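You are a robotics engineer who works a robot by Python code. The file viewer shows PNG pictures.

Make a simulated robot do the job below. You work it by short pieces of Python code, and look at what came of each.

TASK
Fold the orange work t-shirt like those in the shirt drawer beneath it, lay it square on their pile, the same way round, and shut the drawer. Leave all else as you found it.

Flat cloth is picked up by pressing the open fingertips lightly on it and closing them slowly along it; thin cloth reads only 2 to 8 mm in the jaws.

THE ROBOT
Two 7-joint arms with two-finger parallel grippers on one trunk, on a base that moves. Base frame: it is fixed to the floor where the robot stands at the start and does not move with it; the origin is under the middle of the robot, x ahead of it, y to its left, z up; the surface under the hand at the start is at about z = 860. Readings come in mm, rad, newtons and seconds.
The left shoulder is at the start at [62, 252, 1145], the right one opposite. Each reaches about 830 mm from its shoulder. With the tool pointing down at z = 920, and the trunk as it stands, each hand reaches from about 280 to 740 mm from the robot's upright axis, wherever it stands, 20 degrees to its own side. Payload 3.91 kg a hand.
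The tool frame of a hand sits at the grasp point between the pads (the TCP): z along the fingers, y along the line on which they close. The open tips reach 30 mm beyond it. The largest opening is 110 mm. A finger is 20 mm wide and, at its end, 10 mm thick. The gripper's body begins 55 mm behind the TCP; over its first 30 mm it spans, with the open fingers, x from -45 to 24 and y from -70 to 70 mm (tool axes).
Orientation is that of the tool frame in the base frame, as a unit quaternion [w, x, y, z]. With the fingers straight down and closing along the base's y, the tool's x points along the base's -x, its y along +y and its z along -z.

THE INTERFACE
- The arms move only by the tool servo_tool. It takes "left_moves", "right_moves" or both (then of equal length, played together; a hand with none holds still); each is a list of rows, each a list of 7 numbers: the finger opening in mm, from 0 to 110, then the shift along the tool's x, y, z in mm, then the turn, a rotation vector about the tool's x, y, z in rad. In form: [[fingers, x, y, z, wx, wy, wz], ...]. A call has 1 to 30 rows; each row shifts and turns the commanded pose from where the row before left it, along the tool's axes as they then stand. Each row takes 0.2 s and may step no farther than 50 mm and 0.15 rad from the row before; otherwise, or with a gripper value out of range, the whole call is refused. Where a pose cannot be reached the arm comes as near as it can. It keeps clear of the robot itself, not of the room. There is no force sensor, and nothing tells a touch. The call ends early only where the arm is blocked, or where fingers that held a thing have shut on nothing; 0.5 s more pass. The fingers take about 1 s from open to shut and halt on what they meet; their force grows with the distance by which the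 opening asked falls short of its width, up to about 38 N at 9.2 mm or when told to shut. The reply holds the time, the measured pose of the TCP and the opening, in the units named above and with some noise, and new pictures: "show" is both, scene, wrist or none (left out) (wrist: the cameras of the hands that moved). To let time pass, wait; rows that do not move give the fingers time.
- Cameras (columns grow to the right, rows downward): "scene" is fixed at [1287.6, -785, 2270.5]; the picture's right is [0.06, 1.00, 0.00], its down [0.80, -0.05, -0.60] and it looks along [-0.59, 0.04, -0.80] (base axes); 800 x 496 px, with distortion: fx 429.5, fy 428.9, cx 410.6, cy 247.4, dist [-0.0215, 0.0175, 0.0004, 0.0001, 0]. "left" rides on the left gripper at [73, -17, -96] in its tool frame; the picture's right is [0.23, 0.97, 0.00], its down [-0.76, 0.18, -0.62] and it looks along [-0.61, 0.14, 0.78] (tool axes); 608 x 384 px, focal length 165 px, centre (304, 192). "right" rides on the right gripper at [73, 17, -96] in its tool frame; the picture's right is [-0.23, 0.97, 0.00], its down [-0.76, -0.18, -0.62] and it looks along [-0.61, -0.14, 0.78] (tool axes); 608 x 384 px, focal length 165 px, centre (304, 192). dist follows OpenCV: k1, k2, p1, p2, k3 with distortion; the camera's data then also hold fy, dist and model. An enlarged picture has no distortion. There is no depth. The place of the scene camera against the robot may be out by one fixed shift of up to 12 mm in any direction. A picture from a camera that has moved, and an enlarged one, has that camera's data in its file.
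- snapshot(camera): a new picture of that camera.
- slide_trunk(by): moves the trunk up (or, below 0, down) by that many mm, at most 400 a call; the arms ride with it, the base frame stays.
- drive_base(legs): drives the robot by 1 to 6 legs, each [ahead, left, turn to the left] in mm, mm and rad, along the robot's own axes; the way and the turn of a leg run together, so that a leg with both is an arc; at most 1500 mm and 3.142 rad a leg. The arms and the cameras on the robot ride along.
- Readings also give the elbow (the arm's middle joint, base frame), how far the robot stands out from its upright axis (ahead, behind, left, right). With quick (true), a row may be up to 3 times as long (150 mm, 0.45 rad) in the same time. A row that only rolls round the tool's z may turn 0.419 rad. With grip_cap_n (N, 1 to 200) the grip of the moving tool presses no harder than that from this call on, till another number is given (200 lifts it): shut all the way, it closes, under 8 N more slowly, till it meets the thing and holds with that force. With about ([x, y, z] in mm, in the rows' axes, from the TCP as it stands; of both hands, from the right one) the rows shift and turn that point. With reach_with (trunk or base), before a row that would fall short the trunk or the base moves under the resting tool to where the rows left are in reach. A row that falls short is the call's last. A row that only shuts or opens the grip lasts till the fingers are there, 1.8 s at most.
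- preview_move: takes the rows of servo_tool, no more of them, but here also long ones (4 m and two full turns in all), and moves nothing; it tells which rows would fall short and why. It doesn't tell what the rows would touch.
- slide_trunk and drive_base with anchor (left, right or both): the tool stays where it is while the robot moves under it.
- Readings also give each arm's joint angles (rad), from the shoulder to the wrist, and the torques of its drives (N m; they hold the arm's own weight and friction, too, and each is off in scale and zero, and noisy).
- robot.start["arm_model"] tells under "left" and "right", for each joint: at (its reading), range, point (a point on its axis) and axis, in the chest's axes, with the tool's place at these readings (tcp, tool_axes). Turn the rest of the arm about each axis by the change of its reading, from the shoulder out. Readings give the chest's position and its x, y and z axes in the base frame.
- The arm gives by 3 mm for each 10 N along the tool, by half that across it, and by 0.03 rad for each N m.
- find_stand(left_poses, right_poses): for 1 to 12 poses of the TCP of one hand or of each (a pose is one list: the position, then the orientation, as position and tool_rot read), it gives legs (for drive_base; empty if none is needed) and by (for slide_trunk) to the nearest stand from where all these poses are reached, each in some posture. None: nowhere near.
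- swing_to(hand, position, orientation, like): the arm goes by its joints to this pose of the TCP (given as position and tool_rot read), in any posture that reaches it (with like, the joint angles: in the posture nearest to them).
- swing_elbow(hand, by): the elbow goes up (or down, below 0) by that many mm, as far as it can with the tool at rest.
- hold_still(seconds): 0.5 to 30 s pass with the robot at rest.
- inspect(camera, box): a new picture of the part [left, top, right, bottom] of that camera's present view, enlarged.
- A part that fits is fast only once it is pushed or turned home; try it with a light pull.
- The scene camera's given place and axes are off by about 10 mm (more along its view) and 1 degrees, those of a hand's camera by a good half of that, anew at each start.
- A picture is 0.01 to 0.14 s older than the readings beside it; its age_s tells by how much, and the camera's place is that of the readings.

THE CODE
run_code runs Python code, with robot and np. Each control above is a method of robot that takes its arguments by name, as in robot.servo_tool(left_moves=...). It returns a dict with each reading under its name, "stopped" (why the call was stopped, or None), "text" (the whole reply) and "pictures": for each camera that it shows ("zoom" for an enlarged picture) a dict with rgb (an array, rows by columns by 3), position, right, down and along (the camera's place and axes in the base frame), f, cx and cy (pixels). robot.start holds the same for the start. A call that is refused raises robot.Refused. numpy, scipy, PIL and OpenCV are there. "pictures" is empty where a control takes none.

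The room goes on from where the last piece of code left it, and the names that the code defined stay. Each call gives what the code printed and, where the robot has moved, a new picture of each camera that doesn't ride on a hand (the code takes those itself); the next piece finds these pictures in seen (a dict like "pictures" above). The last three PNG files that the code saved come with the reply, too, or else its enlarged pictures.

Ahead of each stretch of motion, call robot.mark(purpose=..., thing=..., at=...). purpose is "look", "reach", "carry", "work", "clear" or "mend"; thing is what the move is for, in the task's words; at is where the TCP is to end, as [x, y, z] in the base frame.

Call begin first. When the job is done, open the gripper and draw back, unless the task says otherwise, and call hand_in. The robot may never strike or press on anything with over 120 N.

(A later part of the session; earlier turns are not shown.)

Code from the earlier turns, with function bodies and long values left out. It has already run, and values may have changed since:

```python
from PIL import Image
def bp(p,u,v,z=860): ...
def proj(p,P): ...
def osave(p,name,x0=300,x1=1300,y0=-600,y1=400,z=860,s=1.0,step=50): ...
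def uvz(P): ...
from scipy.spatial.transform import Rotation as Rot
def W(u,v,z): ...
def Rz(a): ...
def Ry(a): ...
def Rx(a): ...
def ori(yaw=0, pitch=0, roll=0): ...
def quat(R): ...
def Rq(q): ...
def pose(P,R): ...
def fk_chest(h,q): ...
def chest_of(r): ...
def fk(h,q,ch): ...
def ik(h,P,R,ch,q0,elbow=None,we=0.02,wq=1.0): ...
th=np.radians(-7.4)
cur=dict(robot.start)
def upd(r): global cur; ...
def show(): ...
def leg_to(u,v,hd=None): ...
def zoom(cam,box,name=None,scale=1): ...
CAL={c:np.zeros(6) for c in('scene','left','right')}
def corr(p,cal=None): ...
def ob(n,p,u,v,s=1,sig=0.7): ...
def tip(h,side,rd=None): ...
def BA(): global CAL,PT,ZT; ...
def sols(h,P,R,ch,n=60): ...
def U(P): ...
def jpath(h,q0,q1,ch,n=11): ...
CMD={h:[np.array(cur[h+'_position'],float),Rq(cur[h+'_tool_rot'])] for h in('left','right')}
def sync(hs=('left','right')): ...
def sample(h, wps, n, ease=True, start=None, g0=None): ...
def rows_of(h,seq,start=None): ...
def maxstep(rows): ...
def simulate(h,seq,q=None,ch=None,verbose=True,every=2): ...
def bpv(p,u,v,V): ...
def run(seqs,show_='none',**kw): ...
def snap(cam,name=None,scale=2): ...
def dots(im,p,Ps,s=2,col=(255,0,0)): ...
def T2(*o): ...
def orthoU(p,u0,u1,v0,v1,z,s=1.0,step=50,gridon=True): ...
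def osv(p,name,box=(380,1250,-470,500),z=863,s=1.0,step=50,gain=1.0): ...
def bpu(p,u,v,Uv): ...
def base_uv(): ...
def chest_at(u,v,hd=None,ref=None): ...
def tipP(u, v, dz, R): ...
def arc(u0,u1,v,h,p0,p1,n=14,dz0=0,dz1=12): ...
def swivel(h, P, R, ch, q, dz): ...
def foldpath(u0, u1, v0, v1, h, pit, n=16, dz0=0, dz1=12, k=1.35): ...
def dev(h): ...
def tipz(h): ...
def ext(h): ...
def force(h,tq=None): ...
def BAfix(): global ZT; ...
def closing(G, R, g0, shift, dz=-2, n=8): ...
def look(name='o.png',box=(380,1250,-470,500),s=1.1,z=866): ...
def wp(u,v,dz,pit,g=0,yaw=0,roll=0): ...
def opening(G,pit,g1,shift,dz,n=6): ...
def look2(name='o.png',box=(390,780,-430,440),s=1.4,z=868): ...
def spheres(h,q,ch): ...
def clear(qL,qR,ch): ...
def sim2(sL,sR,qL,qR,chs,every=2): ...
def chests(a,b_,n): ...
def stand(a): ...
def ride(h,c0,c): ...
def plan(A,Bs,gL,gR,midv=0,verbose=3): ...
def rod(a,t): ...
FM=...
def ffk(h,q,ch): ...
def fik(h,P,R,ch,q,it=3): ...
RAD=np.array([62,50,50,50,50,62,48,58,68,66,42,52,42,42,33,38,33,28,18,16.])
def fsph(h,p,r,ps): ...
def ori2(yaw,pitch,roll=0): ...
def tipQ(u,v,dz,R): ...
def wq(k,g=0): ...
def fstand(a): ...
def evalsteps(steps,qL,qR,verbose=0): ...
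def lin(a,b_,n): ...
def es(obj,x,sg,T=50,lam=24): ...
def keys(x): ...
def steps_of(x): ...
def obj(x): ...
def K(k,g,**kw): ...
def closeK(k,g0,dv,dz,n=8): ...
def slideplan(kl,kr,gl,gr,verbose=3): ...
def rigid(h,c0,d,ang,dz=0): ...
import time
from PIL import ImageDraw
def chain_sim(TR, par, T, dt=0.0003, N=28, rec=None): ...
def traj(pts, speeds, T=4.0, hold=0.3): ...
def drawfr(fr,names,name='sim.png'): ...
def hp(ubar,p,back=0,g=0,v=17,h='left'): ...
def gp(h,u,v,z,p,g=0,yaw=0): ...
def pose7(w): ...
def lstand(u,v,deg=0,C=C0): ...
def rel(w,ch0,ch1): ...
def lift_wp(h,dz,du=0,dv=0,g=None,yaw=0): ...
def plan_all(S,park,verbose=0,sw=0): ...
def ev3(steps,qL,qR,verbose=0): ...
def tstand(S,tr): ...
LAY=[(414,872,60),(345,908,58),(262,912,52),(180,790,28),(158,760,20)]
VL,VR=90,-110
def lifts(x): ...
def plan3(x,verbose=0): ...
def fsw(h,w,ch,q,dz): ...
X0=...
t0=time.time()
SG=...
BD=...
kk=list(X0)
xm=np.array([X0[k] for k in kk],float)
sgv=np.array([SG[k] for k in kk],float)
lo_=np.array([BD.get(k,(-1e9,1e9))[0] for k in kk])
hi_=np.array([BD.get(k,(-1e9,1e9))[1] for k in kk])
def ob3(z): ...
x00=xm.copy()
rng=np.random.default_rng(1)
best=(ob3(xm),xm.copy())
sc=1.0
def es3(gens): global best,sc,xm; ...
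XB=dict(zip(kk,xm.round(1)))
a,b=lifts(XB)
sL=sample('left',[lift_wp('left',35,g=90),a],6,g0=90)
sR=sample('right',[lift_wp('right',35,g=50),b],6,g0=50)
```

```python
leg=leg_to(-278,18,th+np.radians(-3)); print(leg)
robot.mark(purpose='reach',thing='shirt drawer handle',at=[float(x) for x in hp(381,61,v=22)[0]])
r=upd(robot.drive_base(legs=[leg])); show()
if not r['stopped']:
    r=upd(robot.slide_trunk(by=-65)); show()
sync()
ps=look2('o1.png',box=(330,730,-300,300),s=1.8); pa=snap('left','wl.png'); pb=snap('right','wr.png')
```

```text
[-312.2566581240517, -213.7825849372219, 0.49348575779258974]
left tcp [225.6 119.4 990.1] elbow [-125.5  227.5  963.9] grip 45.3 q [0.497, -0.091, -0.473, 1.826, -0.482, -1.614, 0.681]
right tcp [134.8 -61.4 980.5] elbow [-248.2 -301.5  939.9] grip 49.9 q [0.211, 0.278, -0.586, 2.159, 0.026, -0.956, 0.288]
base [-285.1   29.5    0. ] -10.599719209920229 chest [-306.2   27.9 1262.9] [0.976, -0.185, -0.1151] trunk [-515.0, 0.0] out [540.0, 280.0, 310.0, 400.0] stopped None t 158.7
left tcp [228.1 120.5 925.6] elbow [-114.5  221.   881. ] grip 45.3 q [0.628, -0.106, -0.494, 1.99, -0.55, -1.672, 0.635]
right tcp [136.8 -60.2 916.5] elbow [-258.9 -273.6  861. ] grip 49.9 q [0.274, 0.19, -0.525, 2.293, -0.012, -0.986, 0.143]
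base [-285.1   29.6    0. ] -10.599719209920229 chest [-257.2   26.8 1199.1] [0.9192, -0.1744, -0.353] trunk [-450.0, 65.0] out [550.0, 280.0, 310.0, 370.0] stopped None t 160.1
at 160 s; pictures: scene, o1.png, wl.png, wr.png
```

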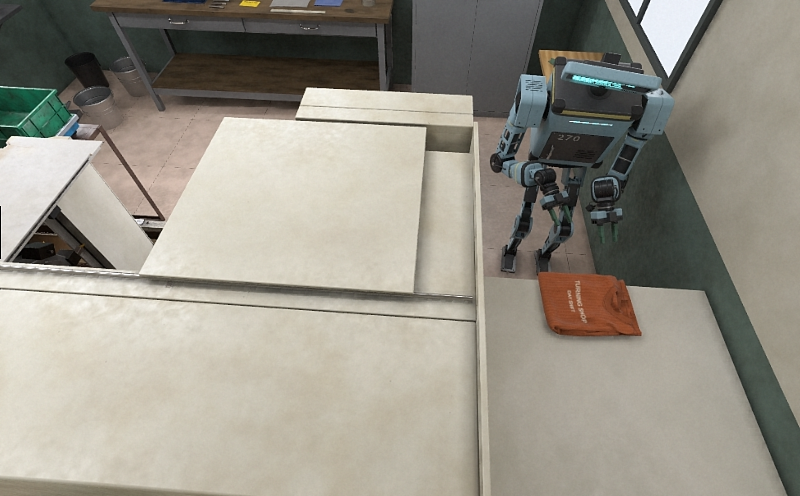

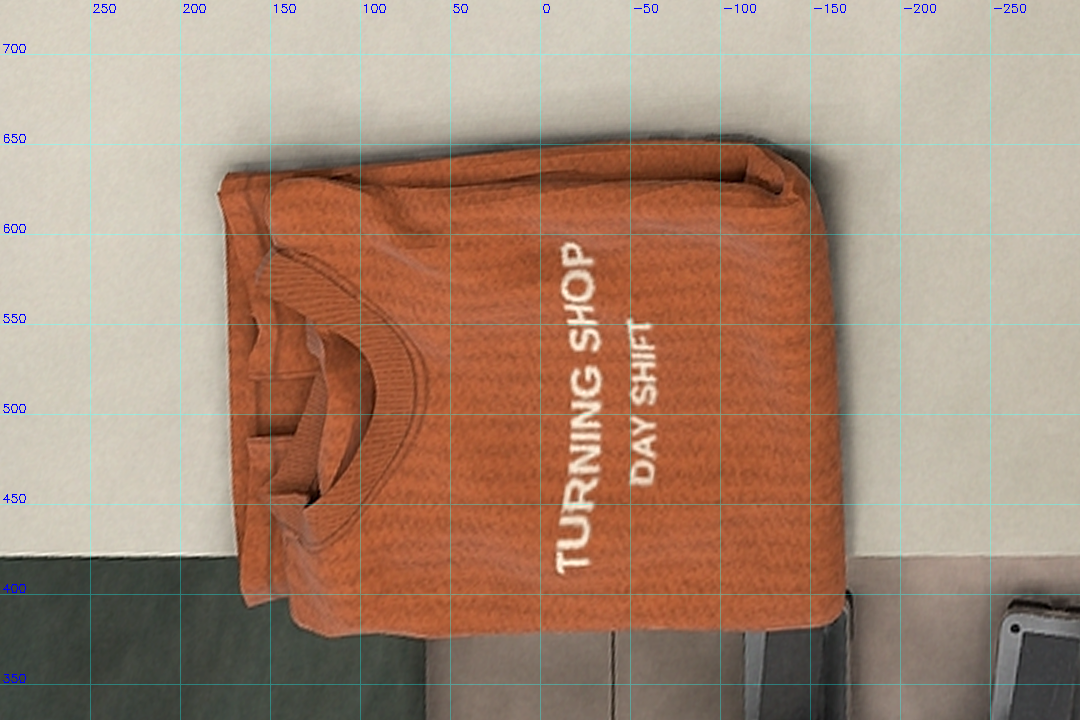

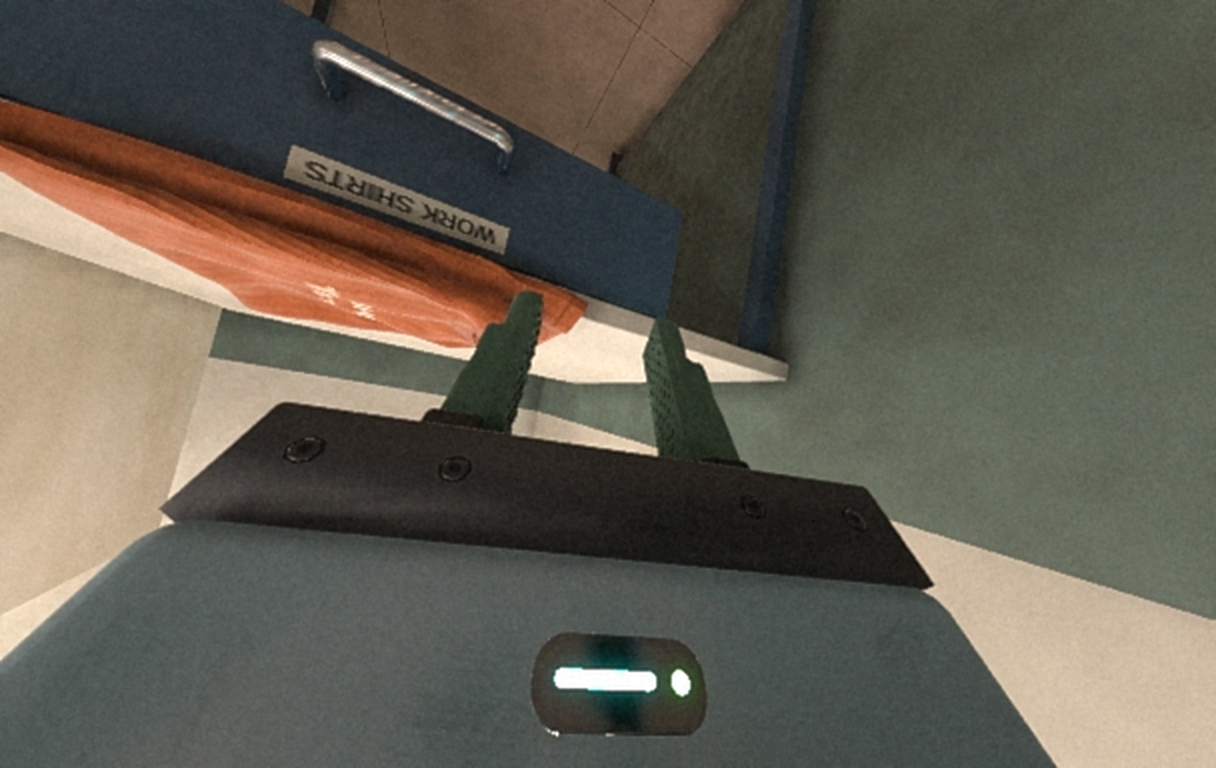

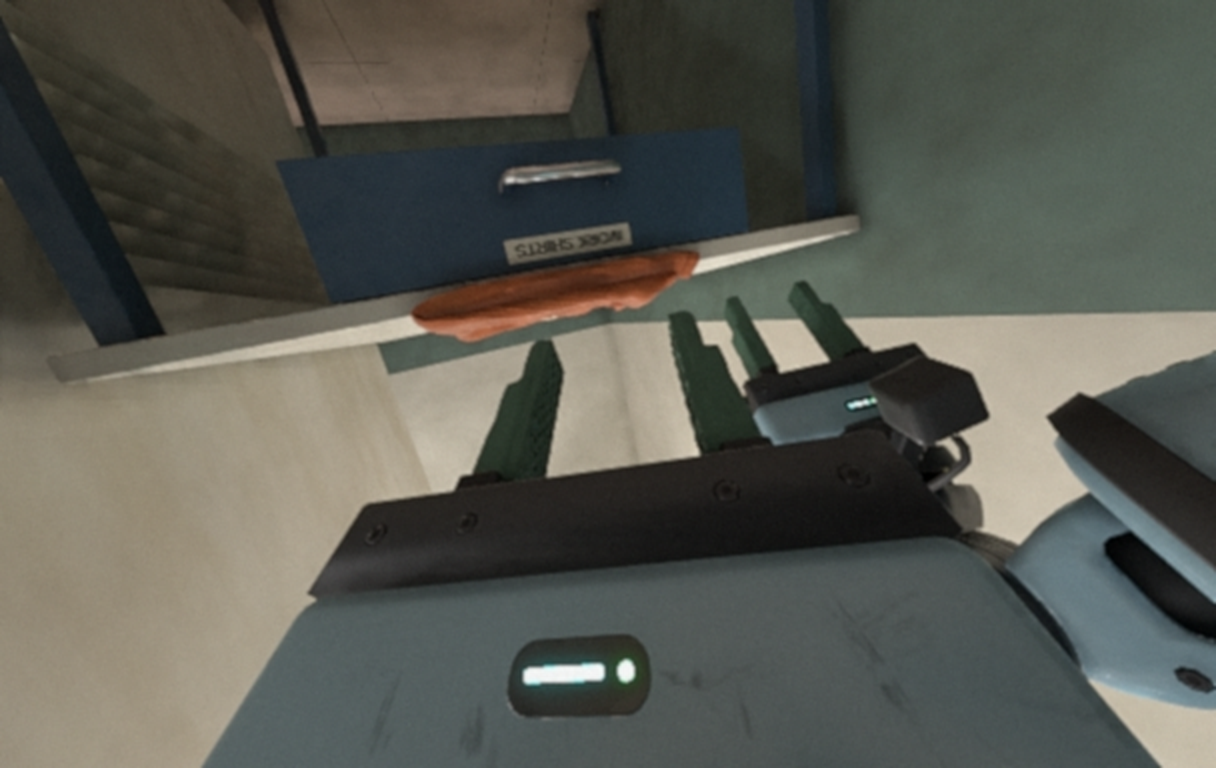

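```python
zl=zoom('left',[0,20,320,222],'zl.png',2); zr2=zoom('right',[190,60,370,174],'zr.png',2)
print('handle ends',T2((pa,320,48,2),(pb,505,178,2)),T2((pa,510,146,2),(pb,617,166,2)))
print('hem corner',T2((pa,586,308,2),(pb,698,257,2)))
ch=chest_of(cur); qL=np.array(cur['left_joint angles']); qR=np.array(cur['right_joint angles'])
VH=22
mid=hp(381,61,70,40,v=VH)
sL=sample('left',[mid,hp(381,61,0,32,v=VH)],16,g0=45); sR=sample('right',[gp('right',335,-145,917,60,50)],16,g0=50)
print(maxstep(rows_of('left',sL)),maxstep(rows_of('right',sR)))
c,q1,q2=ev3([(l,r_,ch,420) for l,r_ in zip(sL,sR)],qL,qR,2)
pL=sample('left',[hp(-1,45,v=VH)],12,start=sL[-1][:2],g0=0)
c,q1,q2=ev3([(l,sR[-1],ch,uvz(l[0])[0]+44) for l in pL],q1,q2,3)
pv=robot.preview_move(left_moves=rows_of('left',sL+pL),right_moves=rows_of('right',sR+[sR[-1]]*12)); print(pv['text'][:600])
```

```text
handle ends (array([403.9, -51.3, 730.9]), array([5.9, 5.9])) (array([410.7,  78.1, 729. ]), array([5.1, 5.1]))
hem corner (array([425.2, 176.7, 843.1]), array([5.4, 5.4]))
(32.2, 0.152) (14.7, 0.109)
1 L [230. 106. 924.] e [-107.  230.  883.] [ 0.65 -0.07 -0.57  1.96 -0.56 -1.66  0.55] R [152. -68. 918.] e [-234. -287.  864.] [ 0.35  0.23 -0.54  2.27 -0.   -1.04  0.08] D 66 wl 140 wr 120 dr 338 mg 0.25 err 0
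3 L [236.  89. 915.] e [-97. 242. 885.] [ 0.69 -0.03 -0.66  1.9  -0.55 -1.63  0.43] R [173. -78. 920.] e [-204. -302.  871.] [ 0.45  0.27 -0.56  2.23  0.01 -1.1  -0.  ] D 54 wl 140 wr 105 dr 331 mg 0.29 err 0
5 L [244.  72. 898.] e [-85. 256. 889.] [ 0.73  0.02 -0.76  1.82 -0.54 -1.56  0.3 ] R [197. -90. 922.] e [-171. -318.  882.] [ 0.56  0.32 -0.6   2.17  0.02 -1.15 -0.11] D 40 wl 140 wr 89 dr 318 mg 0.34 err 0
7 L [257.  55. 874.] e [-70. 270. 896.] [ 0.78  0.07 -0.86  1.72 -0.52 -1.46  0.16] R [ 223. -103.  924.] e [-139. -333.  897.] [ 0.67  0.36 -0.65  2.1   0.02 -1.19 -0.23] D 37 wl 140 wr 75 dr 298 mg 0.41 err 0
9 L [275.  40. 844.] e [-53. 279. 905.] [ 0.85  0.11 -0.96  1.59 -0.49 -1.34  0.02] R [ 249. -115.  927.] e [-112. -345.  913.] [ 0.78  0.4  -0.7   2.03  0.02 -1.21 -0.36] D 46 wl 138 wr 63 dr 273 mg 0.49 err 0
11 L [295.  29. 813.] e [-35. 281. 916.] [ 0.92  0.12 -1.06  1.43 -0.46 -1.2  -0.11] R [ 273. -127.  929.] e [ -90. -353.  929.] [ 0.87  0.42 -0.76  1.95  0.01 -1.21 -0.48] D 64 wl 136 wr 55 dr 247 mg 0.52 err 0
13 L [317.  21. 786.] e [-20. 273. 928.] [ 0.98  0.11 -1.13  1.26 -0.44 -1.06 -0.2 ] R [ 294. -137.  931.] e [ -74. -358.  943.] [ 0.94  0.44 -0.81  1.88 -0.   -1.2  -0.58] D 83 wl 140 wr 49 dr 220 mg 0.51 err 0
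15 L [374.  22. 756.] e [  4. 229. 952.] [ 1.09 -0.02 -1.12  0.85 -0.47 -0.82 -0.1 ] R [ 309. -145.  932.] e [ -63. -361.  953.] [ 0.99  0.45 -0.85  1.83 -0.02 -1.19 -0.66] D 95 wl 140 wr 46 dr 160 mg 0.38 err 0
2 L [295.  22. 756.] e [-33. 275. 918.] [ 0.93  0.11 -1.13  1.26 -0.43 -1.06 -0.2 ] R [ 309. -145.  932.] e [ -63. -361.  953.] [ 0.99  0.45 -0.85  1.83 -0.02 -1.19 -0.66] D 112 wl 140 wr 46 dr 153 mg 0.51 err 0
5 L [184.  22. 757.] e [-84. 307. 890.] [ 0.75  0.2  -1.19  1.63 -0.45 -1.31 -0.24] R [ 309. -145.  932.] e [ -63. -361.  953.] [ 0.99  0.45 -0.85  1.83 -0.02 -1.19 -0.66] D 128 wl 110 wr 46 dr 147 mg 0.60 err 0
8 L [ 73.  22. 757.] e [-139.  322.  872.] [ 0.59  0.24 -1.28  1.87 -0.54 -1.51 -0.23] R [ 309. -145.  932.] e [ -63. -361.  953.] [ 0.99  0.45 -0.85  1.83 -0.02 -1.19 -0.66] D 181 wl 95 wr 46 dr 104 mg 0.50 err 0
11 L [ -7.  22. 758.] e [-180.  327.  865.] [ 0.47  0.24 -1.37  1.98 -0.63 -1.62 -0.21] R [ 309. -145.  932.] e [ -63. -361.  953.] [ 0.99  0.45 -0.85  1.83 -0.02 -1.19 -0.66] D 200 wl 91 wr 46 dr 91 mg 0.38 err 0
every row is in reach
at 160 s; pictures: scene, zl.png, zr.png
```

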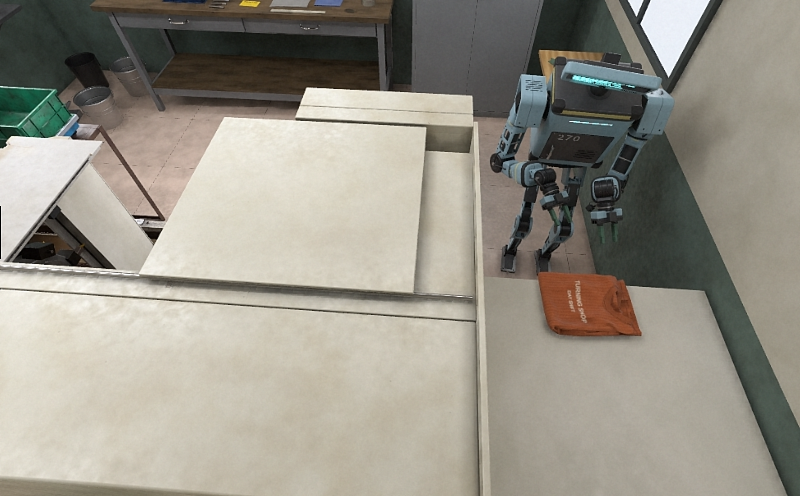

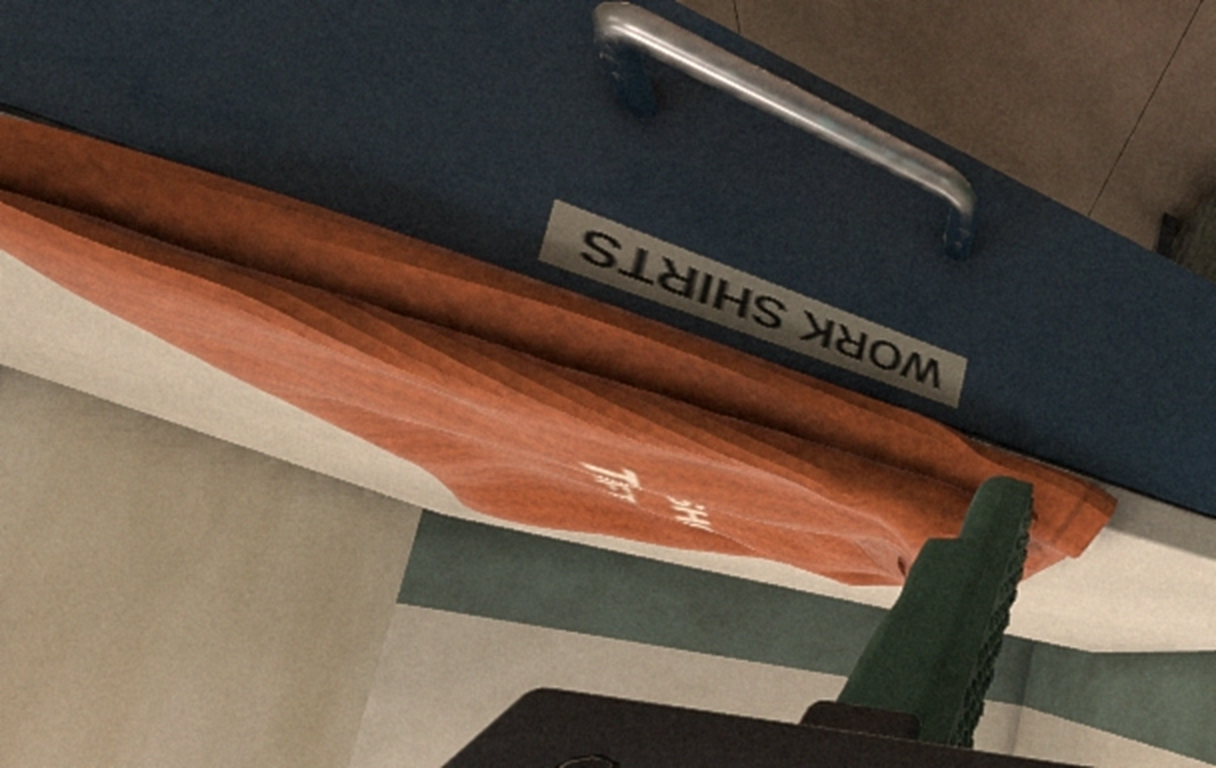

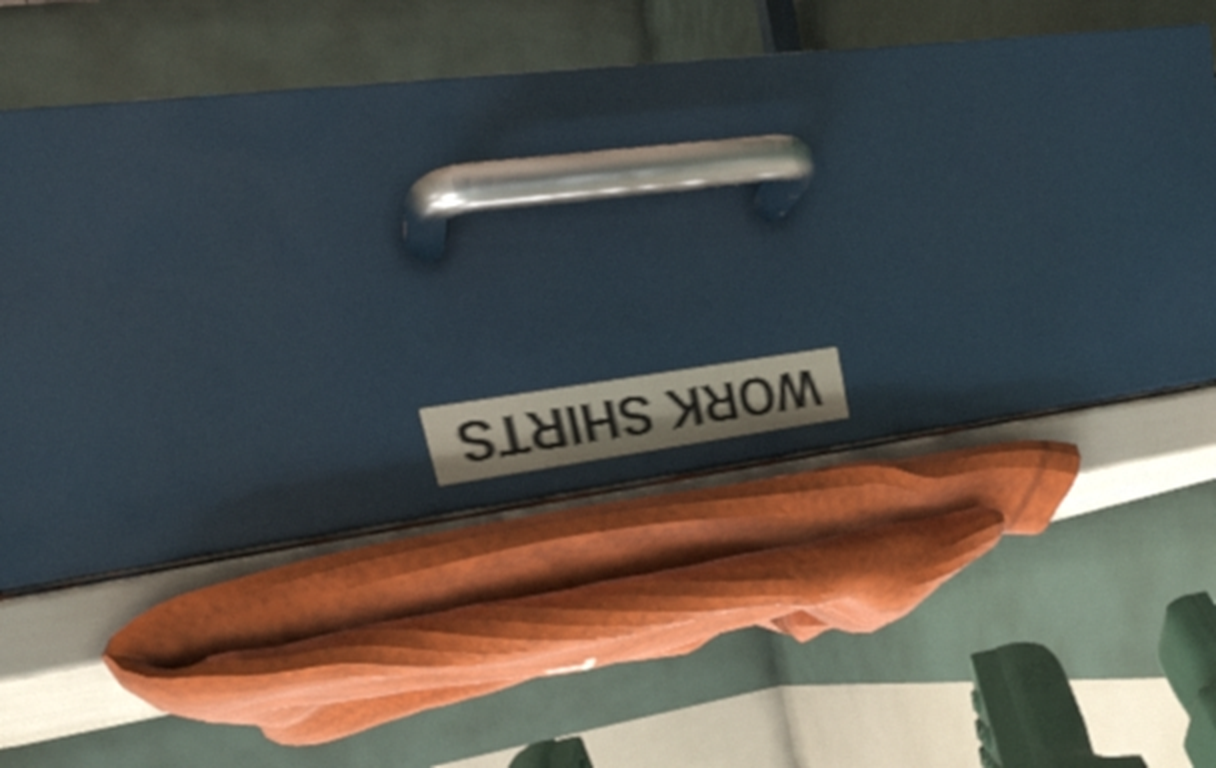

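```python
def over(p,name,s=2,cal=True):
    im=Image.fromarray(np.asarray(p['rgb']).astype(np.uint8)).resize((p['rgb'].shape[1]*s,p['rgb'].shape[0]*s),Image.BICUBIC); D=ImageDraw.Draw(im)
    segs=[((416,-440,861),(416,473,861)),((416,-440,836),(416,473,836)),((419,-236,834),(419,-236,706)),((419,271,834),(419,271,706)),((419,-236,706),(419,271,706)),((381,-43,752),(381,77,752))]
    for pc,col in((corr(p),'cyan'),(p,'yellow')):
        for a_,b2 in segs:
            Pp=np.array([W(*(np.array(a_)+(np.array(b2)-np.array(a_))*t)) for t in np.linspace(0,1,20)]); uv=proj(pc,Pp)*s
            D.line([tuple(x) for x in uv],fill=col,width=1)
    im.save(name)
pa=snap('left'); pb=snap('right'); over(pa,'wl.png'); over(pb,'wr.png')
print(CAL)
print(uvz(pa['position']),uvz(pb['position']))
for p_,px in((pa,(320,48)),(pa,(510,146)),(pb,(505,178)),(pb,(617,166))):
    print(p_['cam'],uvz(bp(corr(p_),px[0]/2,px[1]/2,752)),uvz(bp(p_,px[0]/2,px[1]/2,752)))
```

```text
{'scene': array([ 0.016,  0.003, -0.008,  3.308, -3.827,  2.147]), 'left': array([-0.013,  0.002,  0.003,  4.326,  2.169, -0.078]), 'right': array([-0.001, -0.012, -0.001, -3.673, -1.468, -8.411])}
[118.3  68.7 940. ] [ 22.  -91.9 889.6]
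left [367.8 -33.7 752. ] [363.5 -38.7 752. ]
left [372.5  80.  752. ] [367.4  73.2 752. ]
right [362.9 -59.1 752. ] [381.1 -48.4 752. ]
right [362.2  53.1 752. ] [378.6  67.5 752. ]
at 160 s; pictures: wl.png, wr.png
```

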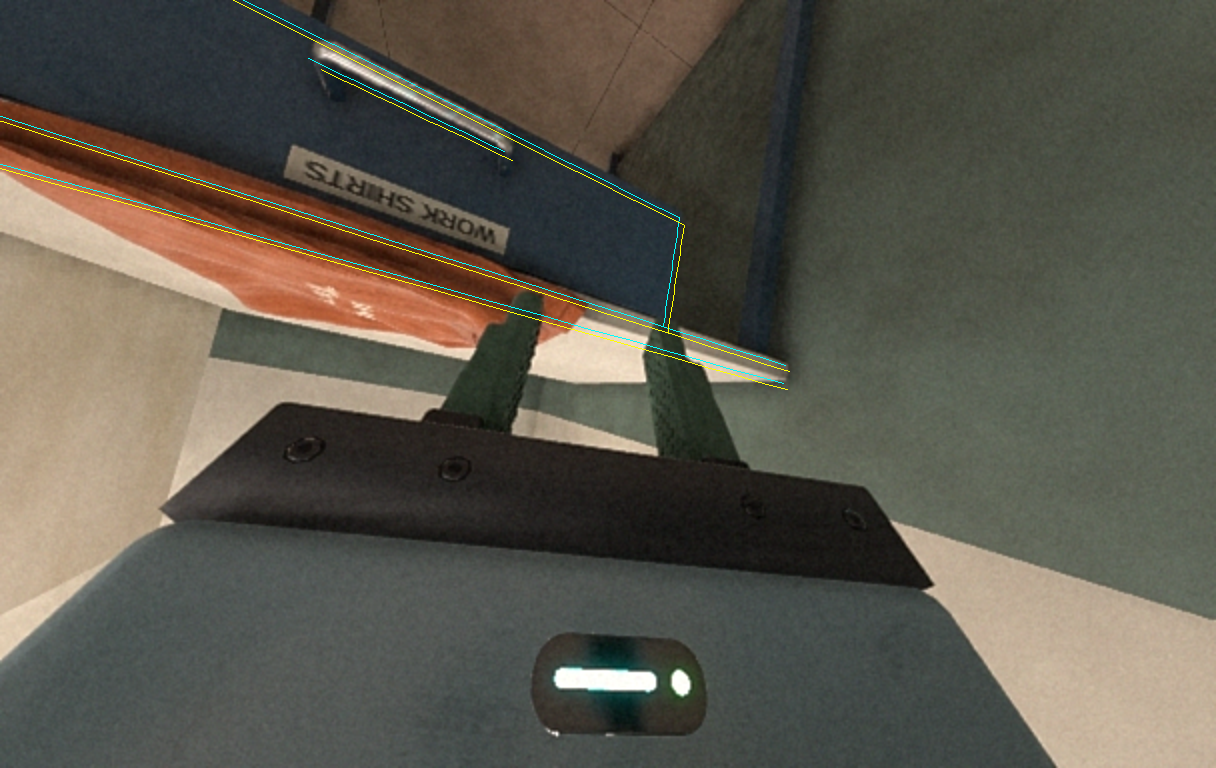

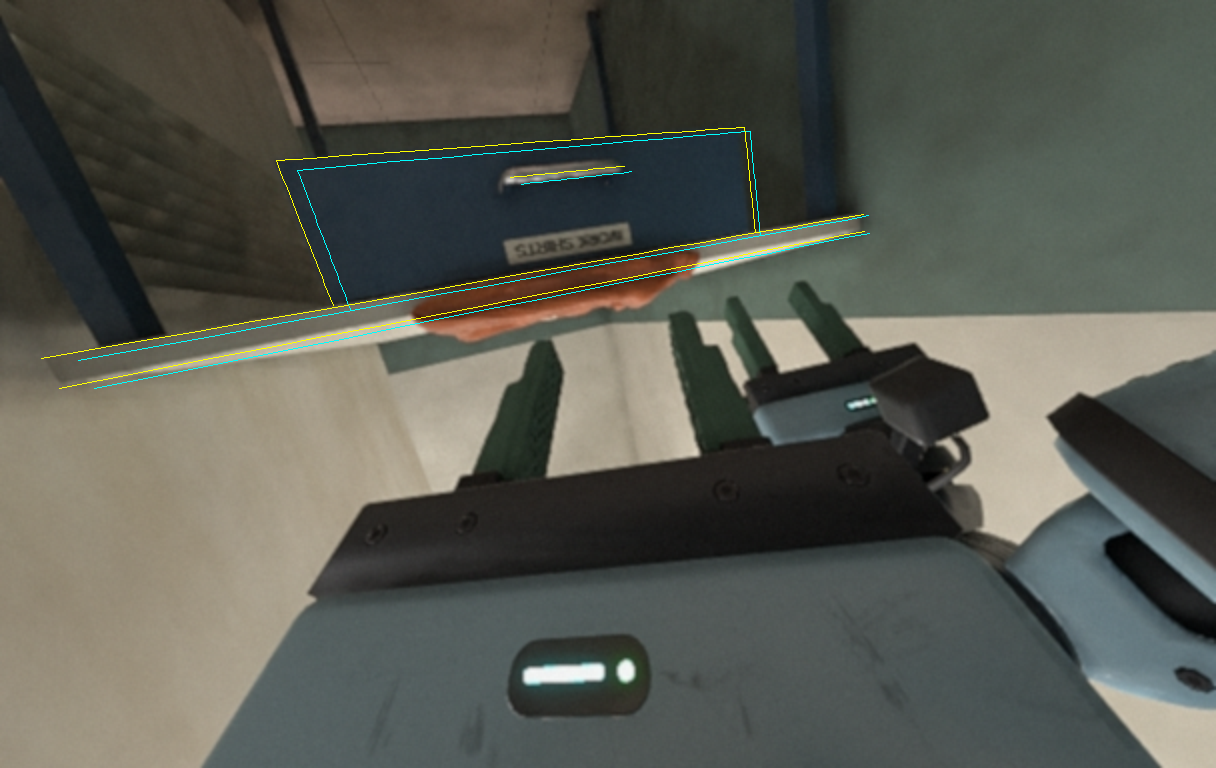

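```python
sL=sample('left',[hp(381,61,55,40,v=VH)],16,g0=45); sR=sample('right',[gp('right',335,-140,917,60,50)],16,g0=50)
print(maxstep(rows_of('left',sL)),maxstep(rows_of('right',sR)))
c,q1,q2=ev3([(l,r_,ch,420) for l,r_ in zip(sL,sR)],qL,qR,4)
assert maxstep(rows_of('left',sL))[1]<0.15
robot.mark(purpose='reach',thing='shirt drawer handle',at=[float(x) for x in hp(381,61,v=VH)[0]])
r=run({'left':sL,'right':sR}); show()
pa=snap('left'); pb=snap('right'); over(pa,'wl.png'); over(pb,'wr.png')
```

```text
(15.3, 0.136) (14.6, 0.109)
3 L [248. 100. 896.] e [-99. 247. 884.] [ 0.68 -0.02 -0.62  1.85 -0.53 -1.56  0.48] R [173. -77. 920.] e [-203. -301.  870.] [ 0.45  0.27 -0.57  2.23  0.   -1.1  -0.  ] D 52 wl 140 wr 106 dr 310 mg 0.29 err 0
7 L [277.  71. 854.] e [-71. 271. 895.] [ 0.77  0.07 -0.8   1.64 -0.51 -1.38  0.25] R [ 223. -100.  924.] e [-139. -331.  896.] [ 0.67  0.35 -0.65  2.1   0.02 -1.2  -0.23] D 39 wl 140 wr 77 dr 271 mg 0.41 err 0
11 L [306.  42. 812.] e [-40. 277. 913.] [ 0.89  0.11 -0.98  1.41 -0.48 -1.19 -0.01] R [ 273. -123.  929.] e [ -89. -350.  928.] [ 0.87  0.41 -0.77  1.95  0.   -1.22 -0.48] D 62 wl 140 wr 58 dr 235 mg 0.51 err 0
15 L [326.  22. 782.] e [-18. 269. 929.] [ 0.99  0.09 -1.11  1.22 -0.44 -1.03 -0.21] R [ 309. -140.  932.] e [ -61. -358.  952.] [ 0.99  0.44 -0.86  1.83 -0.02 -1.19 -0.66] D 91 wl 140 wr 50 dr 211 mg 0.49 err 0
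left tcp [325.4  22.1 781.3] elbow [-19.7 267.6 926.9] grip 39.3 q [0.977, 0.086, -1.1, 1.216, -0.452, -1.028, -0.213]
right tcp [ 308.8 -141.1  930.1] elbow [ -62.9 -356.   950.1] grip 49.9 q [0.981, 0.431, -0.845, 1.826, -0.03, -1.194, -0.661]
base [-285.1   29.6    0. ] -10.599719209920229 chest [-257.2   26.8 1199. ] [0.9191, -0.1744, -0.3532] trunk [-450.0, 65.0] out [650.0, 280.0, 330.0, 440.0] stopped None t 164.0
at 164 s; pictures: scene, wl.png, wr.png
```

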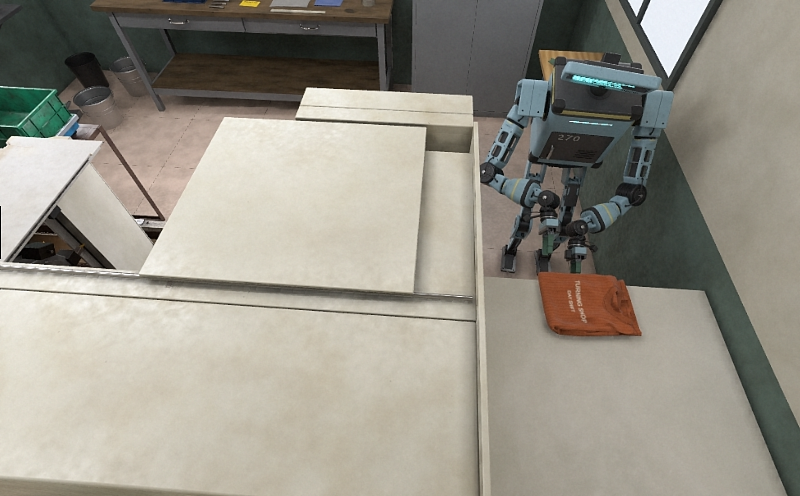

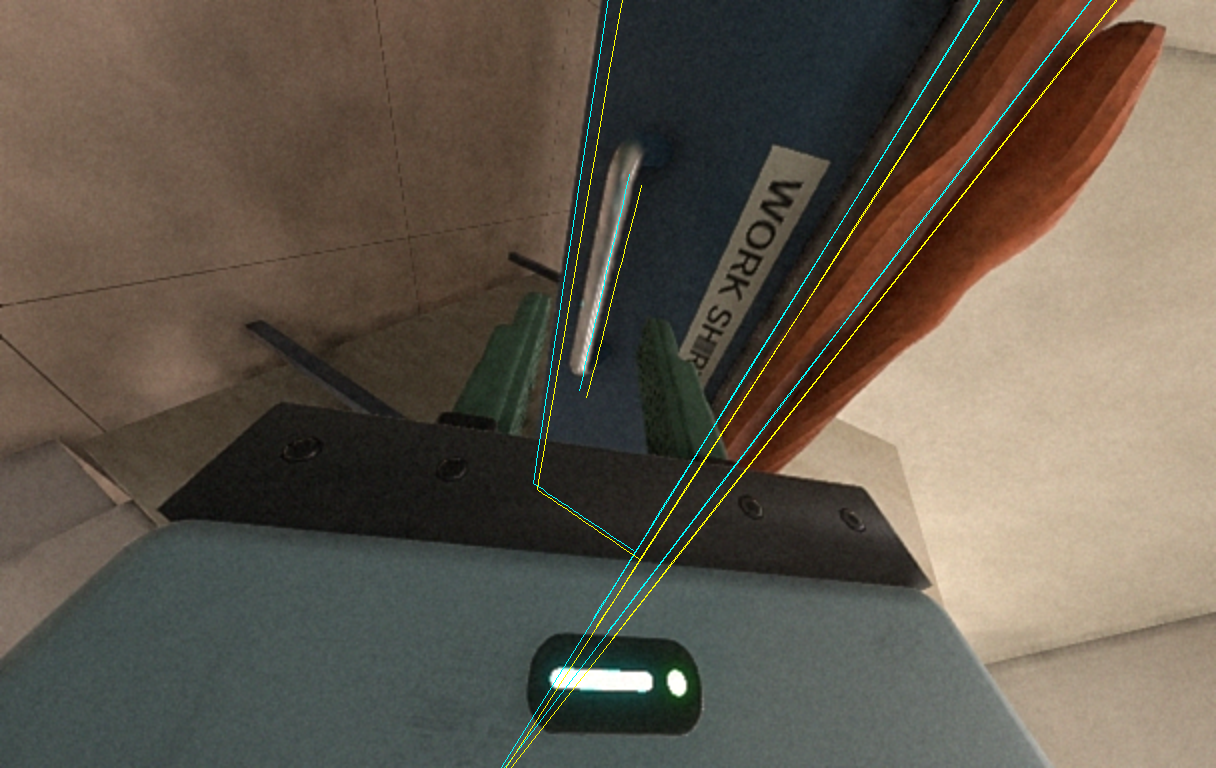

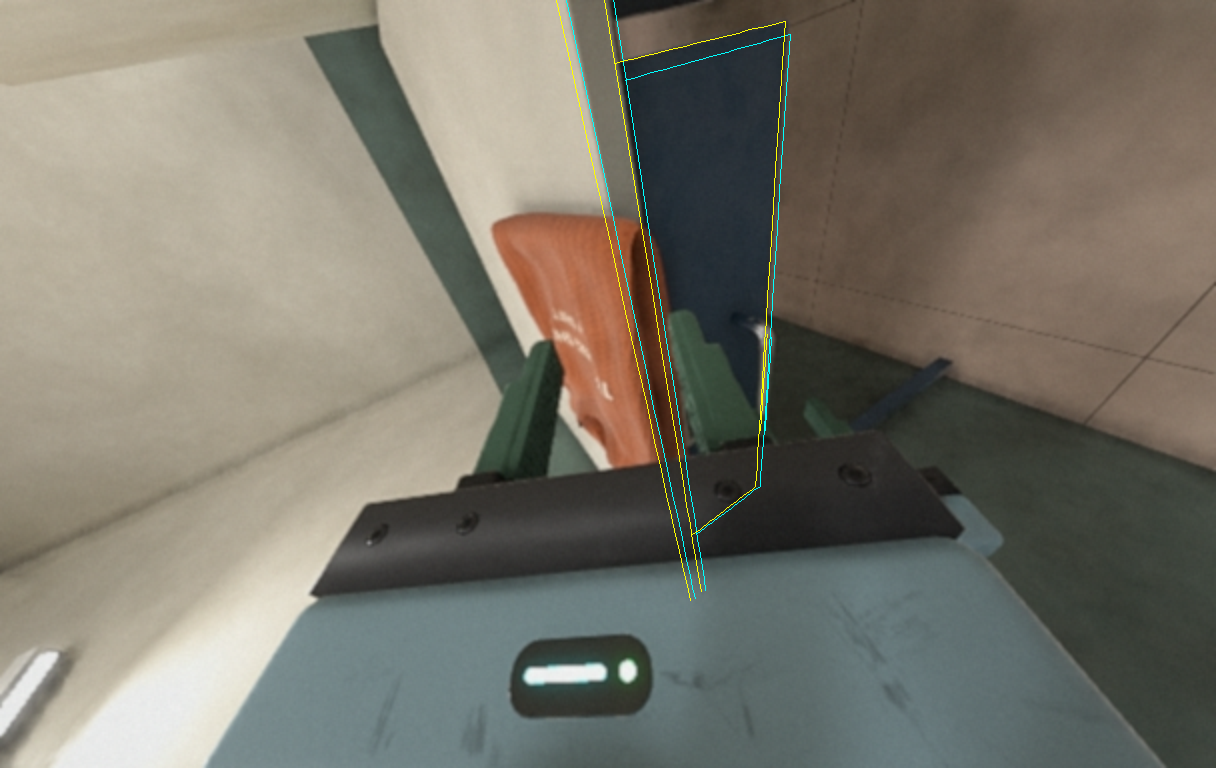

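```python
def hp(ubar,p,back=0,g=0,v=22,z=750.5):
    R=ori(-90,p); return (W(ubar,v,z)-R[:,2]*(8+back),R,g)
sL=sample('left',[hp(380.5,61,0,30)],4,g0=40); sL+= [(sL[-1][0],sL[-1][1],0)]
r=run({'left':sL}); show(); print(dev('left'))
assert 8<cur['left_grip_width']<15
pL=sample('left',[hp(3,46)],14,g0=0); print(maxstep(rows_of('left',pL)))
robot.mark(purpose='work',thing='shirt drawer',at=[float(x) for x in pL[-1][0]])
r=run({'left':pL}); show(); print(dev('left'))
pd=zoom('scene',[490,195,690,345],'zs.png'); osv(pd,'o1.png',(20,480,-260,290),747,2)
pb=snap('right','wr.png')
```

```text
left tcp [373.8  22.2 754.5] elbow [  0.9 226.  950. ] grip 11.7 q [1.073, -0.037, -1.086, 0.838, -0.501, -0.813, -0.11]
right tcp [ 308.7 -140.9  930.1] elbow [ -62.9 -356.   950.1] grip 49.9 q [0.981, 0.431, -0.845, 1.824, -0.03, -1.194, -0.661]
base [-285.    29.6    0. ] -10.599719209920229 chest [-257.3   26.9 1199.1] [0.9193, -0.1744, -0.3529] trunk [-450.0, 65.0] out [690.0, 280.0, 320.0, 440.0] stopped None t 165.7
[0.3 0.2 0.1]
(32.9, 0.023)
left tcp [ -1.9  19.5 758.9] elbow [-185.3  324.8  863.9] grip 11.7 q [0.449, 0.237, -1.351, 1.962, -0.674, -1.59, -0.218]
right tcp [ 308.4 -141.4  930.1] elbow [ -63.5 -356.3  949.9] grip 49.9 q [0.981, 0.431, -0.846, 1.824, -0.03, -1.194, -0.661]
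base [-285.1   29.5    0. ] -10.599719209920229 chest [-257.8   26.5 1198.9] [0.9195, -0.1744, -0.3523] trunk [-450.0, 65.0] out [650.0, 280.0, 360.0, 440.0] stopped None t 168.9
[ 0.8 -2.5  2.8]
at 169 s; pictures: scene, zs.png, o1.png, wr.png
```

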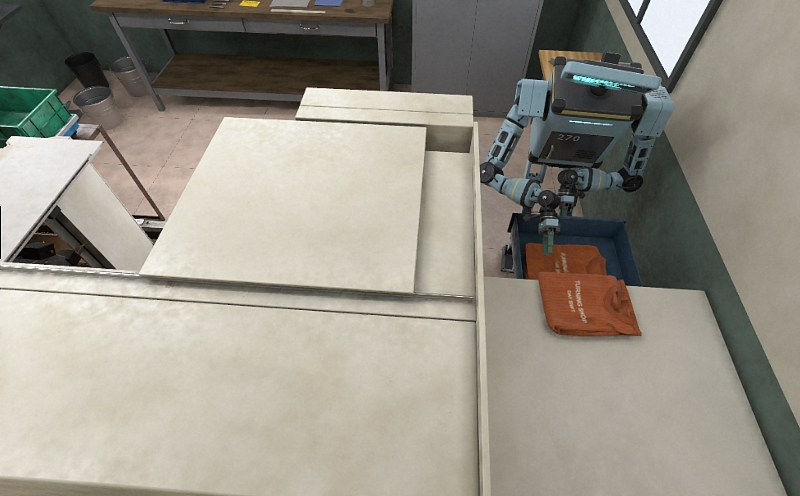

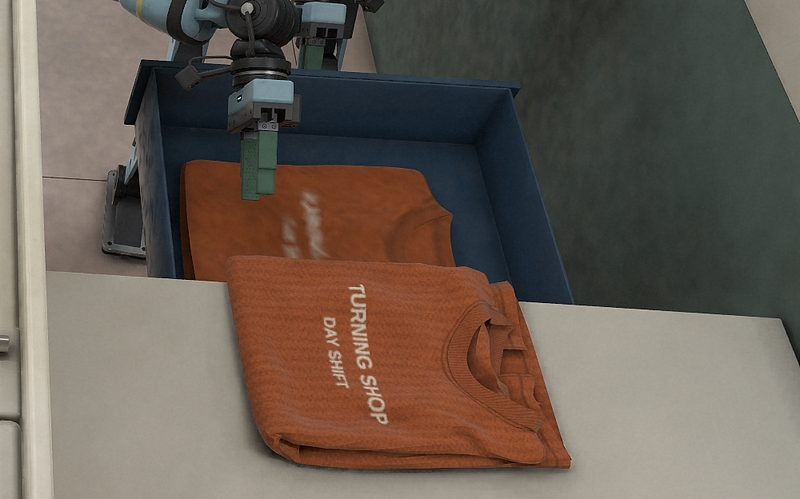

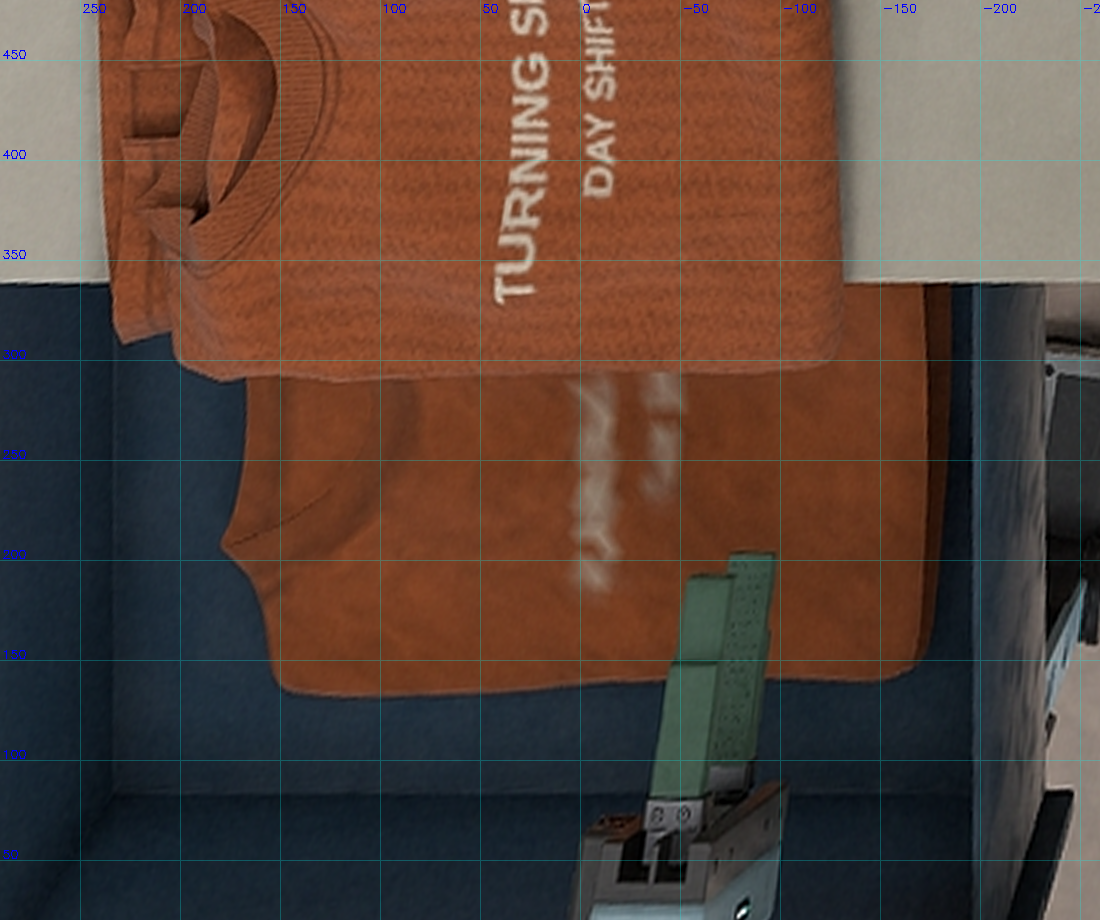

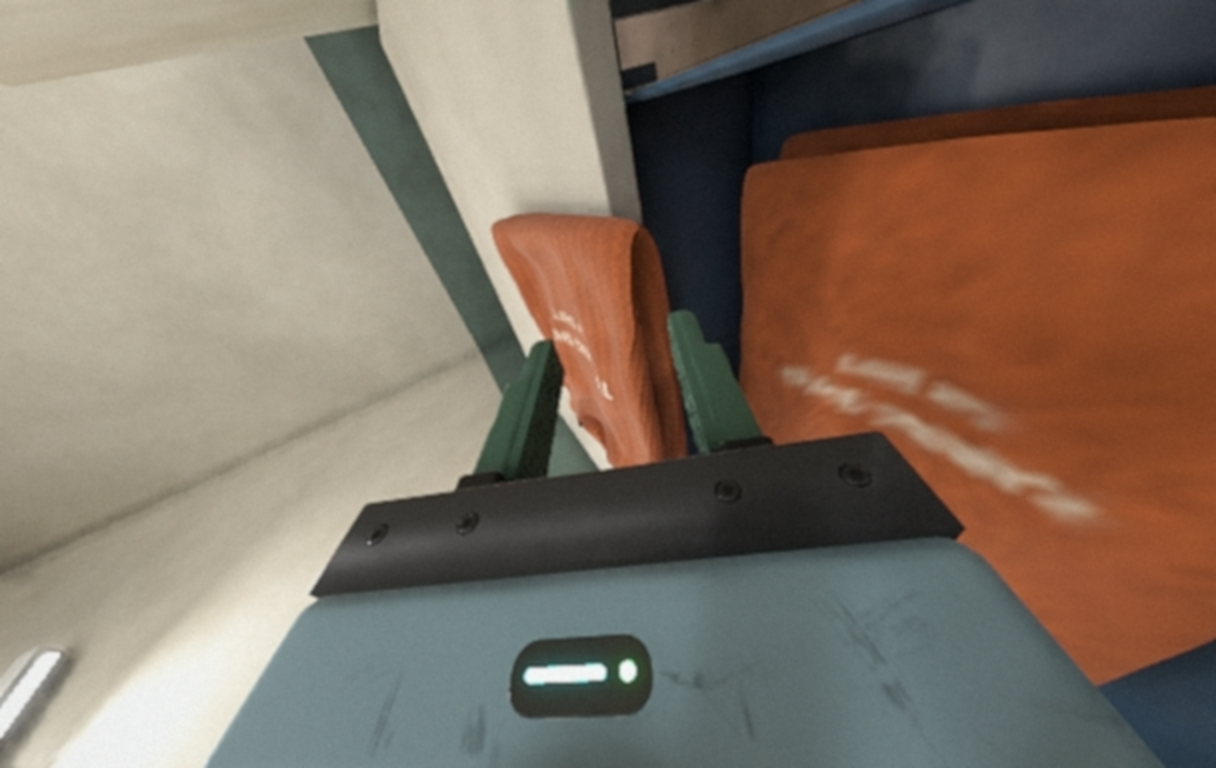

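```python
print('pile far corner',uvz(bp(pb,748/2,168/2,747)),uvz(bp(corr(pb),748/2,168/2,747)),'far edge',uvz(bp(pb,741/2,330/2,747)),uvz(bp(corr(pb),741/2,330/2,747)),'fold',uvz(bp(pb,1210/2,118/2,747)),uvz(bp(corr(pb),1210/2,118/2,747)))
VL,VR=116,-126
P0=np.array(cur['left_position']); R0=CMD['left'][1]
rel0=[(CMD['left'][0]+W(0.5,-1.5,2),R0,32)]
up=(rel0[0][0]-R0[:,2]*40,R0,32)
wl_=[up,gp('left',-8,35,860,58,36),gp('left',65,58,917,66,42),gp('left',190,95,912,66,58),gp('left',305,VL,872,65,70),gp('left',352,VL,866,65,70)]
sL=rel0+sample('left',wl_,17,start=rel0[0][:2],g0=32)
sR=[(CMD['right'][0],CMD['right'][1],50)]*9+sample('right',[gp('right',338,VR,880,63,66),gp('right',352,VR,866,65,70)],9,g0=50)
print(maxstep(rows_of('left',sL)),maxstep(rows_of('right',sR)))
def hand_pts(w):
    P,R,g=w; pts=[(x,s*(g/2+y),z) for x in(-10,10) for s in(-1,1) for y,z in((0,30),(10,30),(16,-10),(20,-55))]+[(x,y,z) for x in(-45,24) for y in(-70,70) for z in(-55,-70,-85,-110)]+[(73+x,y,-96+z) for x in(-20,28) for y in(-42,42) for z in(-22,22)]
    Q=np.array(pts); E=[Q]
    return np.array([uvz(P+R@q) for q in Q])
def box_d(X,lo,hi): return np.linalg.norm(X-np.clip(X,lo,hi),axis=1).min()
def seg_clear(w,uf=41):
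    # signed clearance of the gripper from the drawer front's top corners, in the hand's plane
    P,R,g=w; out=[]
    for U in(uf,uf+13):
        t=R.T@(W(U,uvz(P)[1],834)-P); y,z=abs(t[1]),t[2]
        d1=np.hypot(max(y-70,0),max(z+55,0,-120-z)); d2=np.hypot(max(y-g/2-18,0),max(z-30,0,-55-z)); out.append(min(d1,d2))
    return round(min(out+[box_d(hand_pts(w),[uf,-236,706],[uf+13,271,834])]))
print([seg_clear(s) for s in sL])
ch=chest_of(cur); qL=np.array(cur['left_joint angles']); qR=np.array(cur['right_joint angles'])
c,q1,q2=ev3([(l,r_,ch,41) for l,r_ in zip(sL,sR)],qL,qR,3)
LAY=[(411,870,65),(345,906,60),(262,912,52),(188,790,28),(170,760,20)]
lL=sample('left',[gp('left',u,VL,z,p) for u,z,p in LAY],16,start=sL[-1][:2]); lR=sample('right',[gp('right',u,VR,z,p) for u,z,p in LAY],16,start=sR[-1][:2])
c,q1,q2=ev3([(l,r_,ch,41) for l,r_ in zip(lL,lR)],q1,q2,4); print([seg_clear(s) for s in lL])
pv=robot.preview_move(left_moves=rows_of('left',sL),right_moves=rows_of('right',sR)); print(pv['text'][:600])
```

```text
pile far corner [ 408.8 -166.4  747. ] [ 413.7 -171.7  747. ] far edge [413.5 -33.2 747. ] [419.8 -33.5 747. ] fold [ 237.6 -172.5  747. ] [ 236.7 -177.6  747. ]
(43.2, 0.073) (7.9, 0.013)
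[4, 23, 32, 30, 38, 56, 53, 46, 48, 59, 51, 57, 63, 65, 77, 96, 117, 136]
2 L [-31.  21. 789.] e [-199.  323.  862.] [ 0.41  0.23 -1.39  2.08 -0.72 -1.7  -0.27] R [ 309. -140.  932.] e [ -62. -356.  951.] [ 0.99  0.43 -0.85  1.83 -0.02 -1.19 -0.67] D 191 wl 95 wr 51 dr 90 mg 0.30 err 0
5 L [-33.  36. 878.] e [-187.  322.  863.] [ 0.46  0.23 -1.49  2.28 -0.95 -1.85 -0.4 ] R [ 309. -140.  932.] e [ -62. -356.  951.] [ 0.99  0.43 -0.85  1.83 -0.02 -1.19 -0.67] D 186 wl 96 wr 51 dr 90 mg 0.16 err 0
8 L [ 56.  64. 929.] e [-129.  344.  879.] [ 0.62  0.31 -1.32  2.35 -0.82 -1.77 -0.48] R [ 309. -140.  932.] e [ -62. -356.  951.] [ 0.99  0.43 -0.85  1.83 -0.02 -1.19 -0.67] D 157 wl 73 wr 51 dr 90 mg 0.16 err 0
11 L [164.  95. 924.] e [-84. 379. 906.] [ 0.75  0.42 -1.09  2.22 -0.52 -1.56 -0.44] R [ 309. -131.  914.] e [ -68. -348.  942.] [ 0.96  0.41 -0.87  1.79 -0.1  -1.14 -0.63] D 135 wl 38 wr 59 dr 74 mg 0.30 err 0
14 L [255. 113. 891.] e [-56. 384. 924.] [ 0.85  0.43 -1.01  1.94 -0.38 -1.31 -0.39] R [ 312. -126.  892.] e [ -75. -341.  934.] [ 0.92  0.39 -0.88  1.73 -0.18 -1.07 -0.59] D 142 wl 33 wr 66 dr 49 mg 0.58 err 0
17 L [325. 116. 879.] e [-27. 366. 938.] [ 0.96  0.38 -0.98  1.68 -0.31 -1.14 -0.4 ] R [ 325. -126.  879.] e [ -74. -334.  932.] [ 0.92  0.37 -0.89  1.65 -0.24 -0.99 -0.55] D 137 wl 51 wr 73 dr 44 mg 0.77 err 0
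3 L [372. 116. 893.] e [  2. 350. 958.] [ 1.07  0.33 -0.96  1.53 -0.2  -1.08 -0.45] R [ 372. -126.  893.] e [ -38. -318.  954.] [ 1.05  0.31 -0.88  1.48 -0.13 -0.94 -0.61] D 137 wl 68 wr 90 dr 64 mg 0.71 err 0
7 L [250. 116. 930.] e [-26. 381. 945.] [ 0.96  0.43 -0.94  2.03 -0.05 -1.54 -0.53] R [ 250. -126.  930.] e [ -76. -361.  943.] [ 0.94  0.45 -0.87  2.01  0.03 -1.41 -0.66] D 137 wl 36 wr 47 dr 93 mg 0.47 err 0
11 L [188. 116. 850.] e [-55. 380. 923.] [ 0.85  0.42 -0.93  2.02  0.13 -1.64 -0.53] R [ 188. -126.  850.] e [-102. -362.  926.] [ 0.84  0.46 -0.87  2.01  0.21 -1.55 -0.67] D 137 wl 37 wr 46 dr 68 mg 0.36 err 0
15 L [160. 116. 788.] e [-68. 373. 913.] [ 0.8   0.39 -0.92  1.9   0.3  -1.65 -0.56] R [ 160. -126.  788.] e [-109. -352.  918.] [ 0.8   0.43 -0.88  1.88  0.36 -1.58 -0.71] D 137 wl 45 wr 55 dr 42 mg 0.36 err 0
[163, 185, 195, 187, 168, 150, 134, 124, 115, 95, 71, 49, 33, 24, 18, 14]
left hand would fall short: row 5, 6 (row 5: the arm would meet the robot's body; short by 8.0 mm and 0.017 rad; another posture of the arm reaches the last pose; with reach_with the robot looks for a place from which the rows are in reach)
at 169 s; pictures: scene
```

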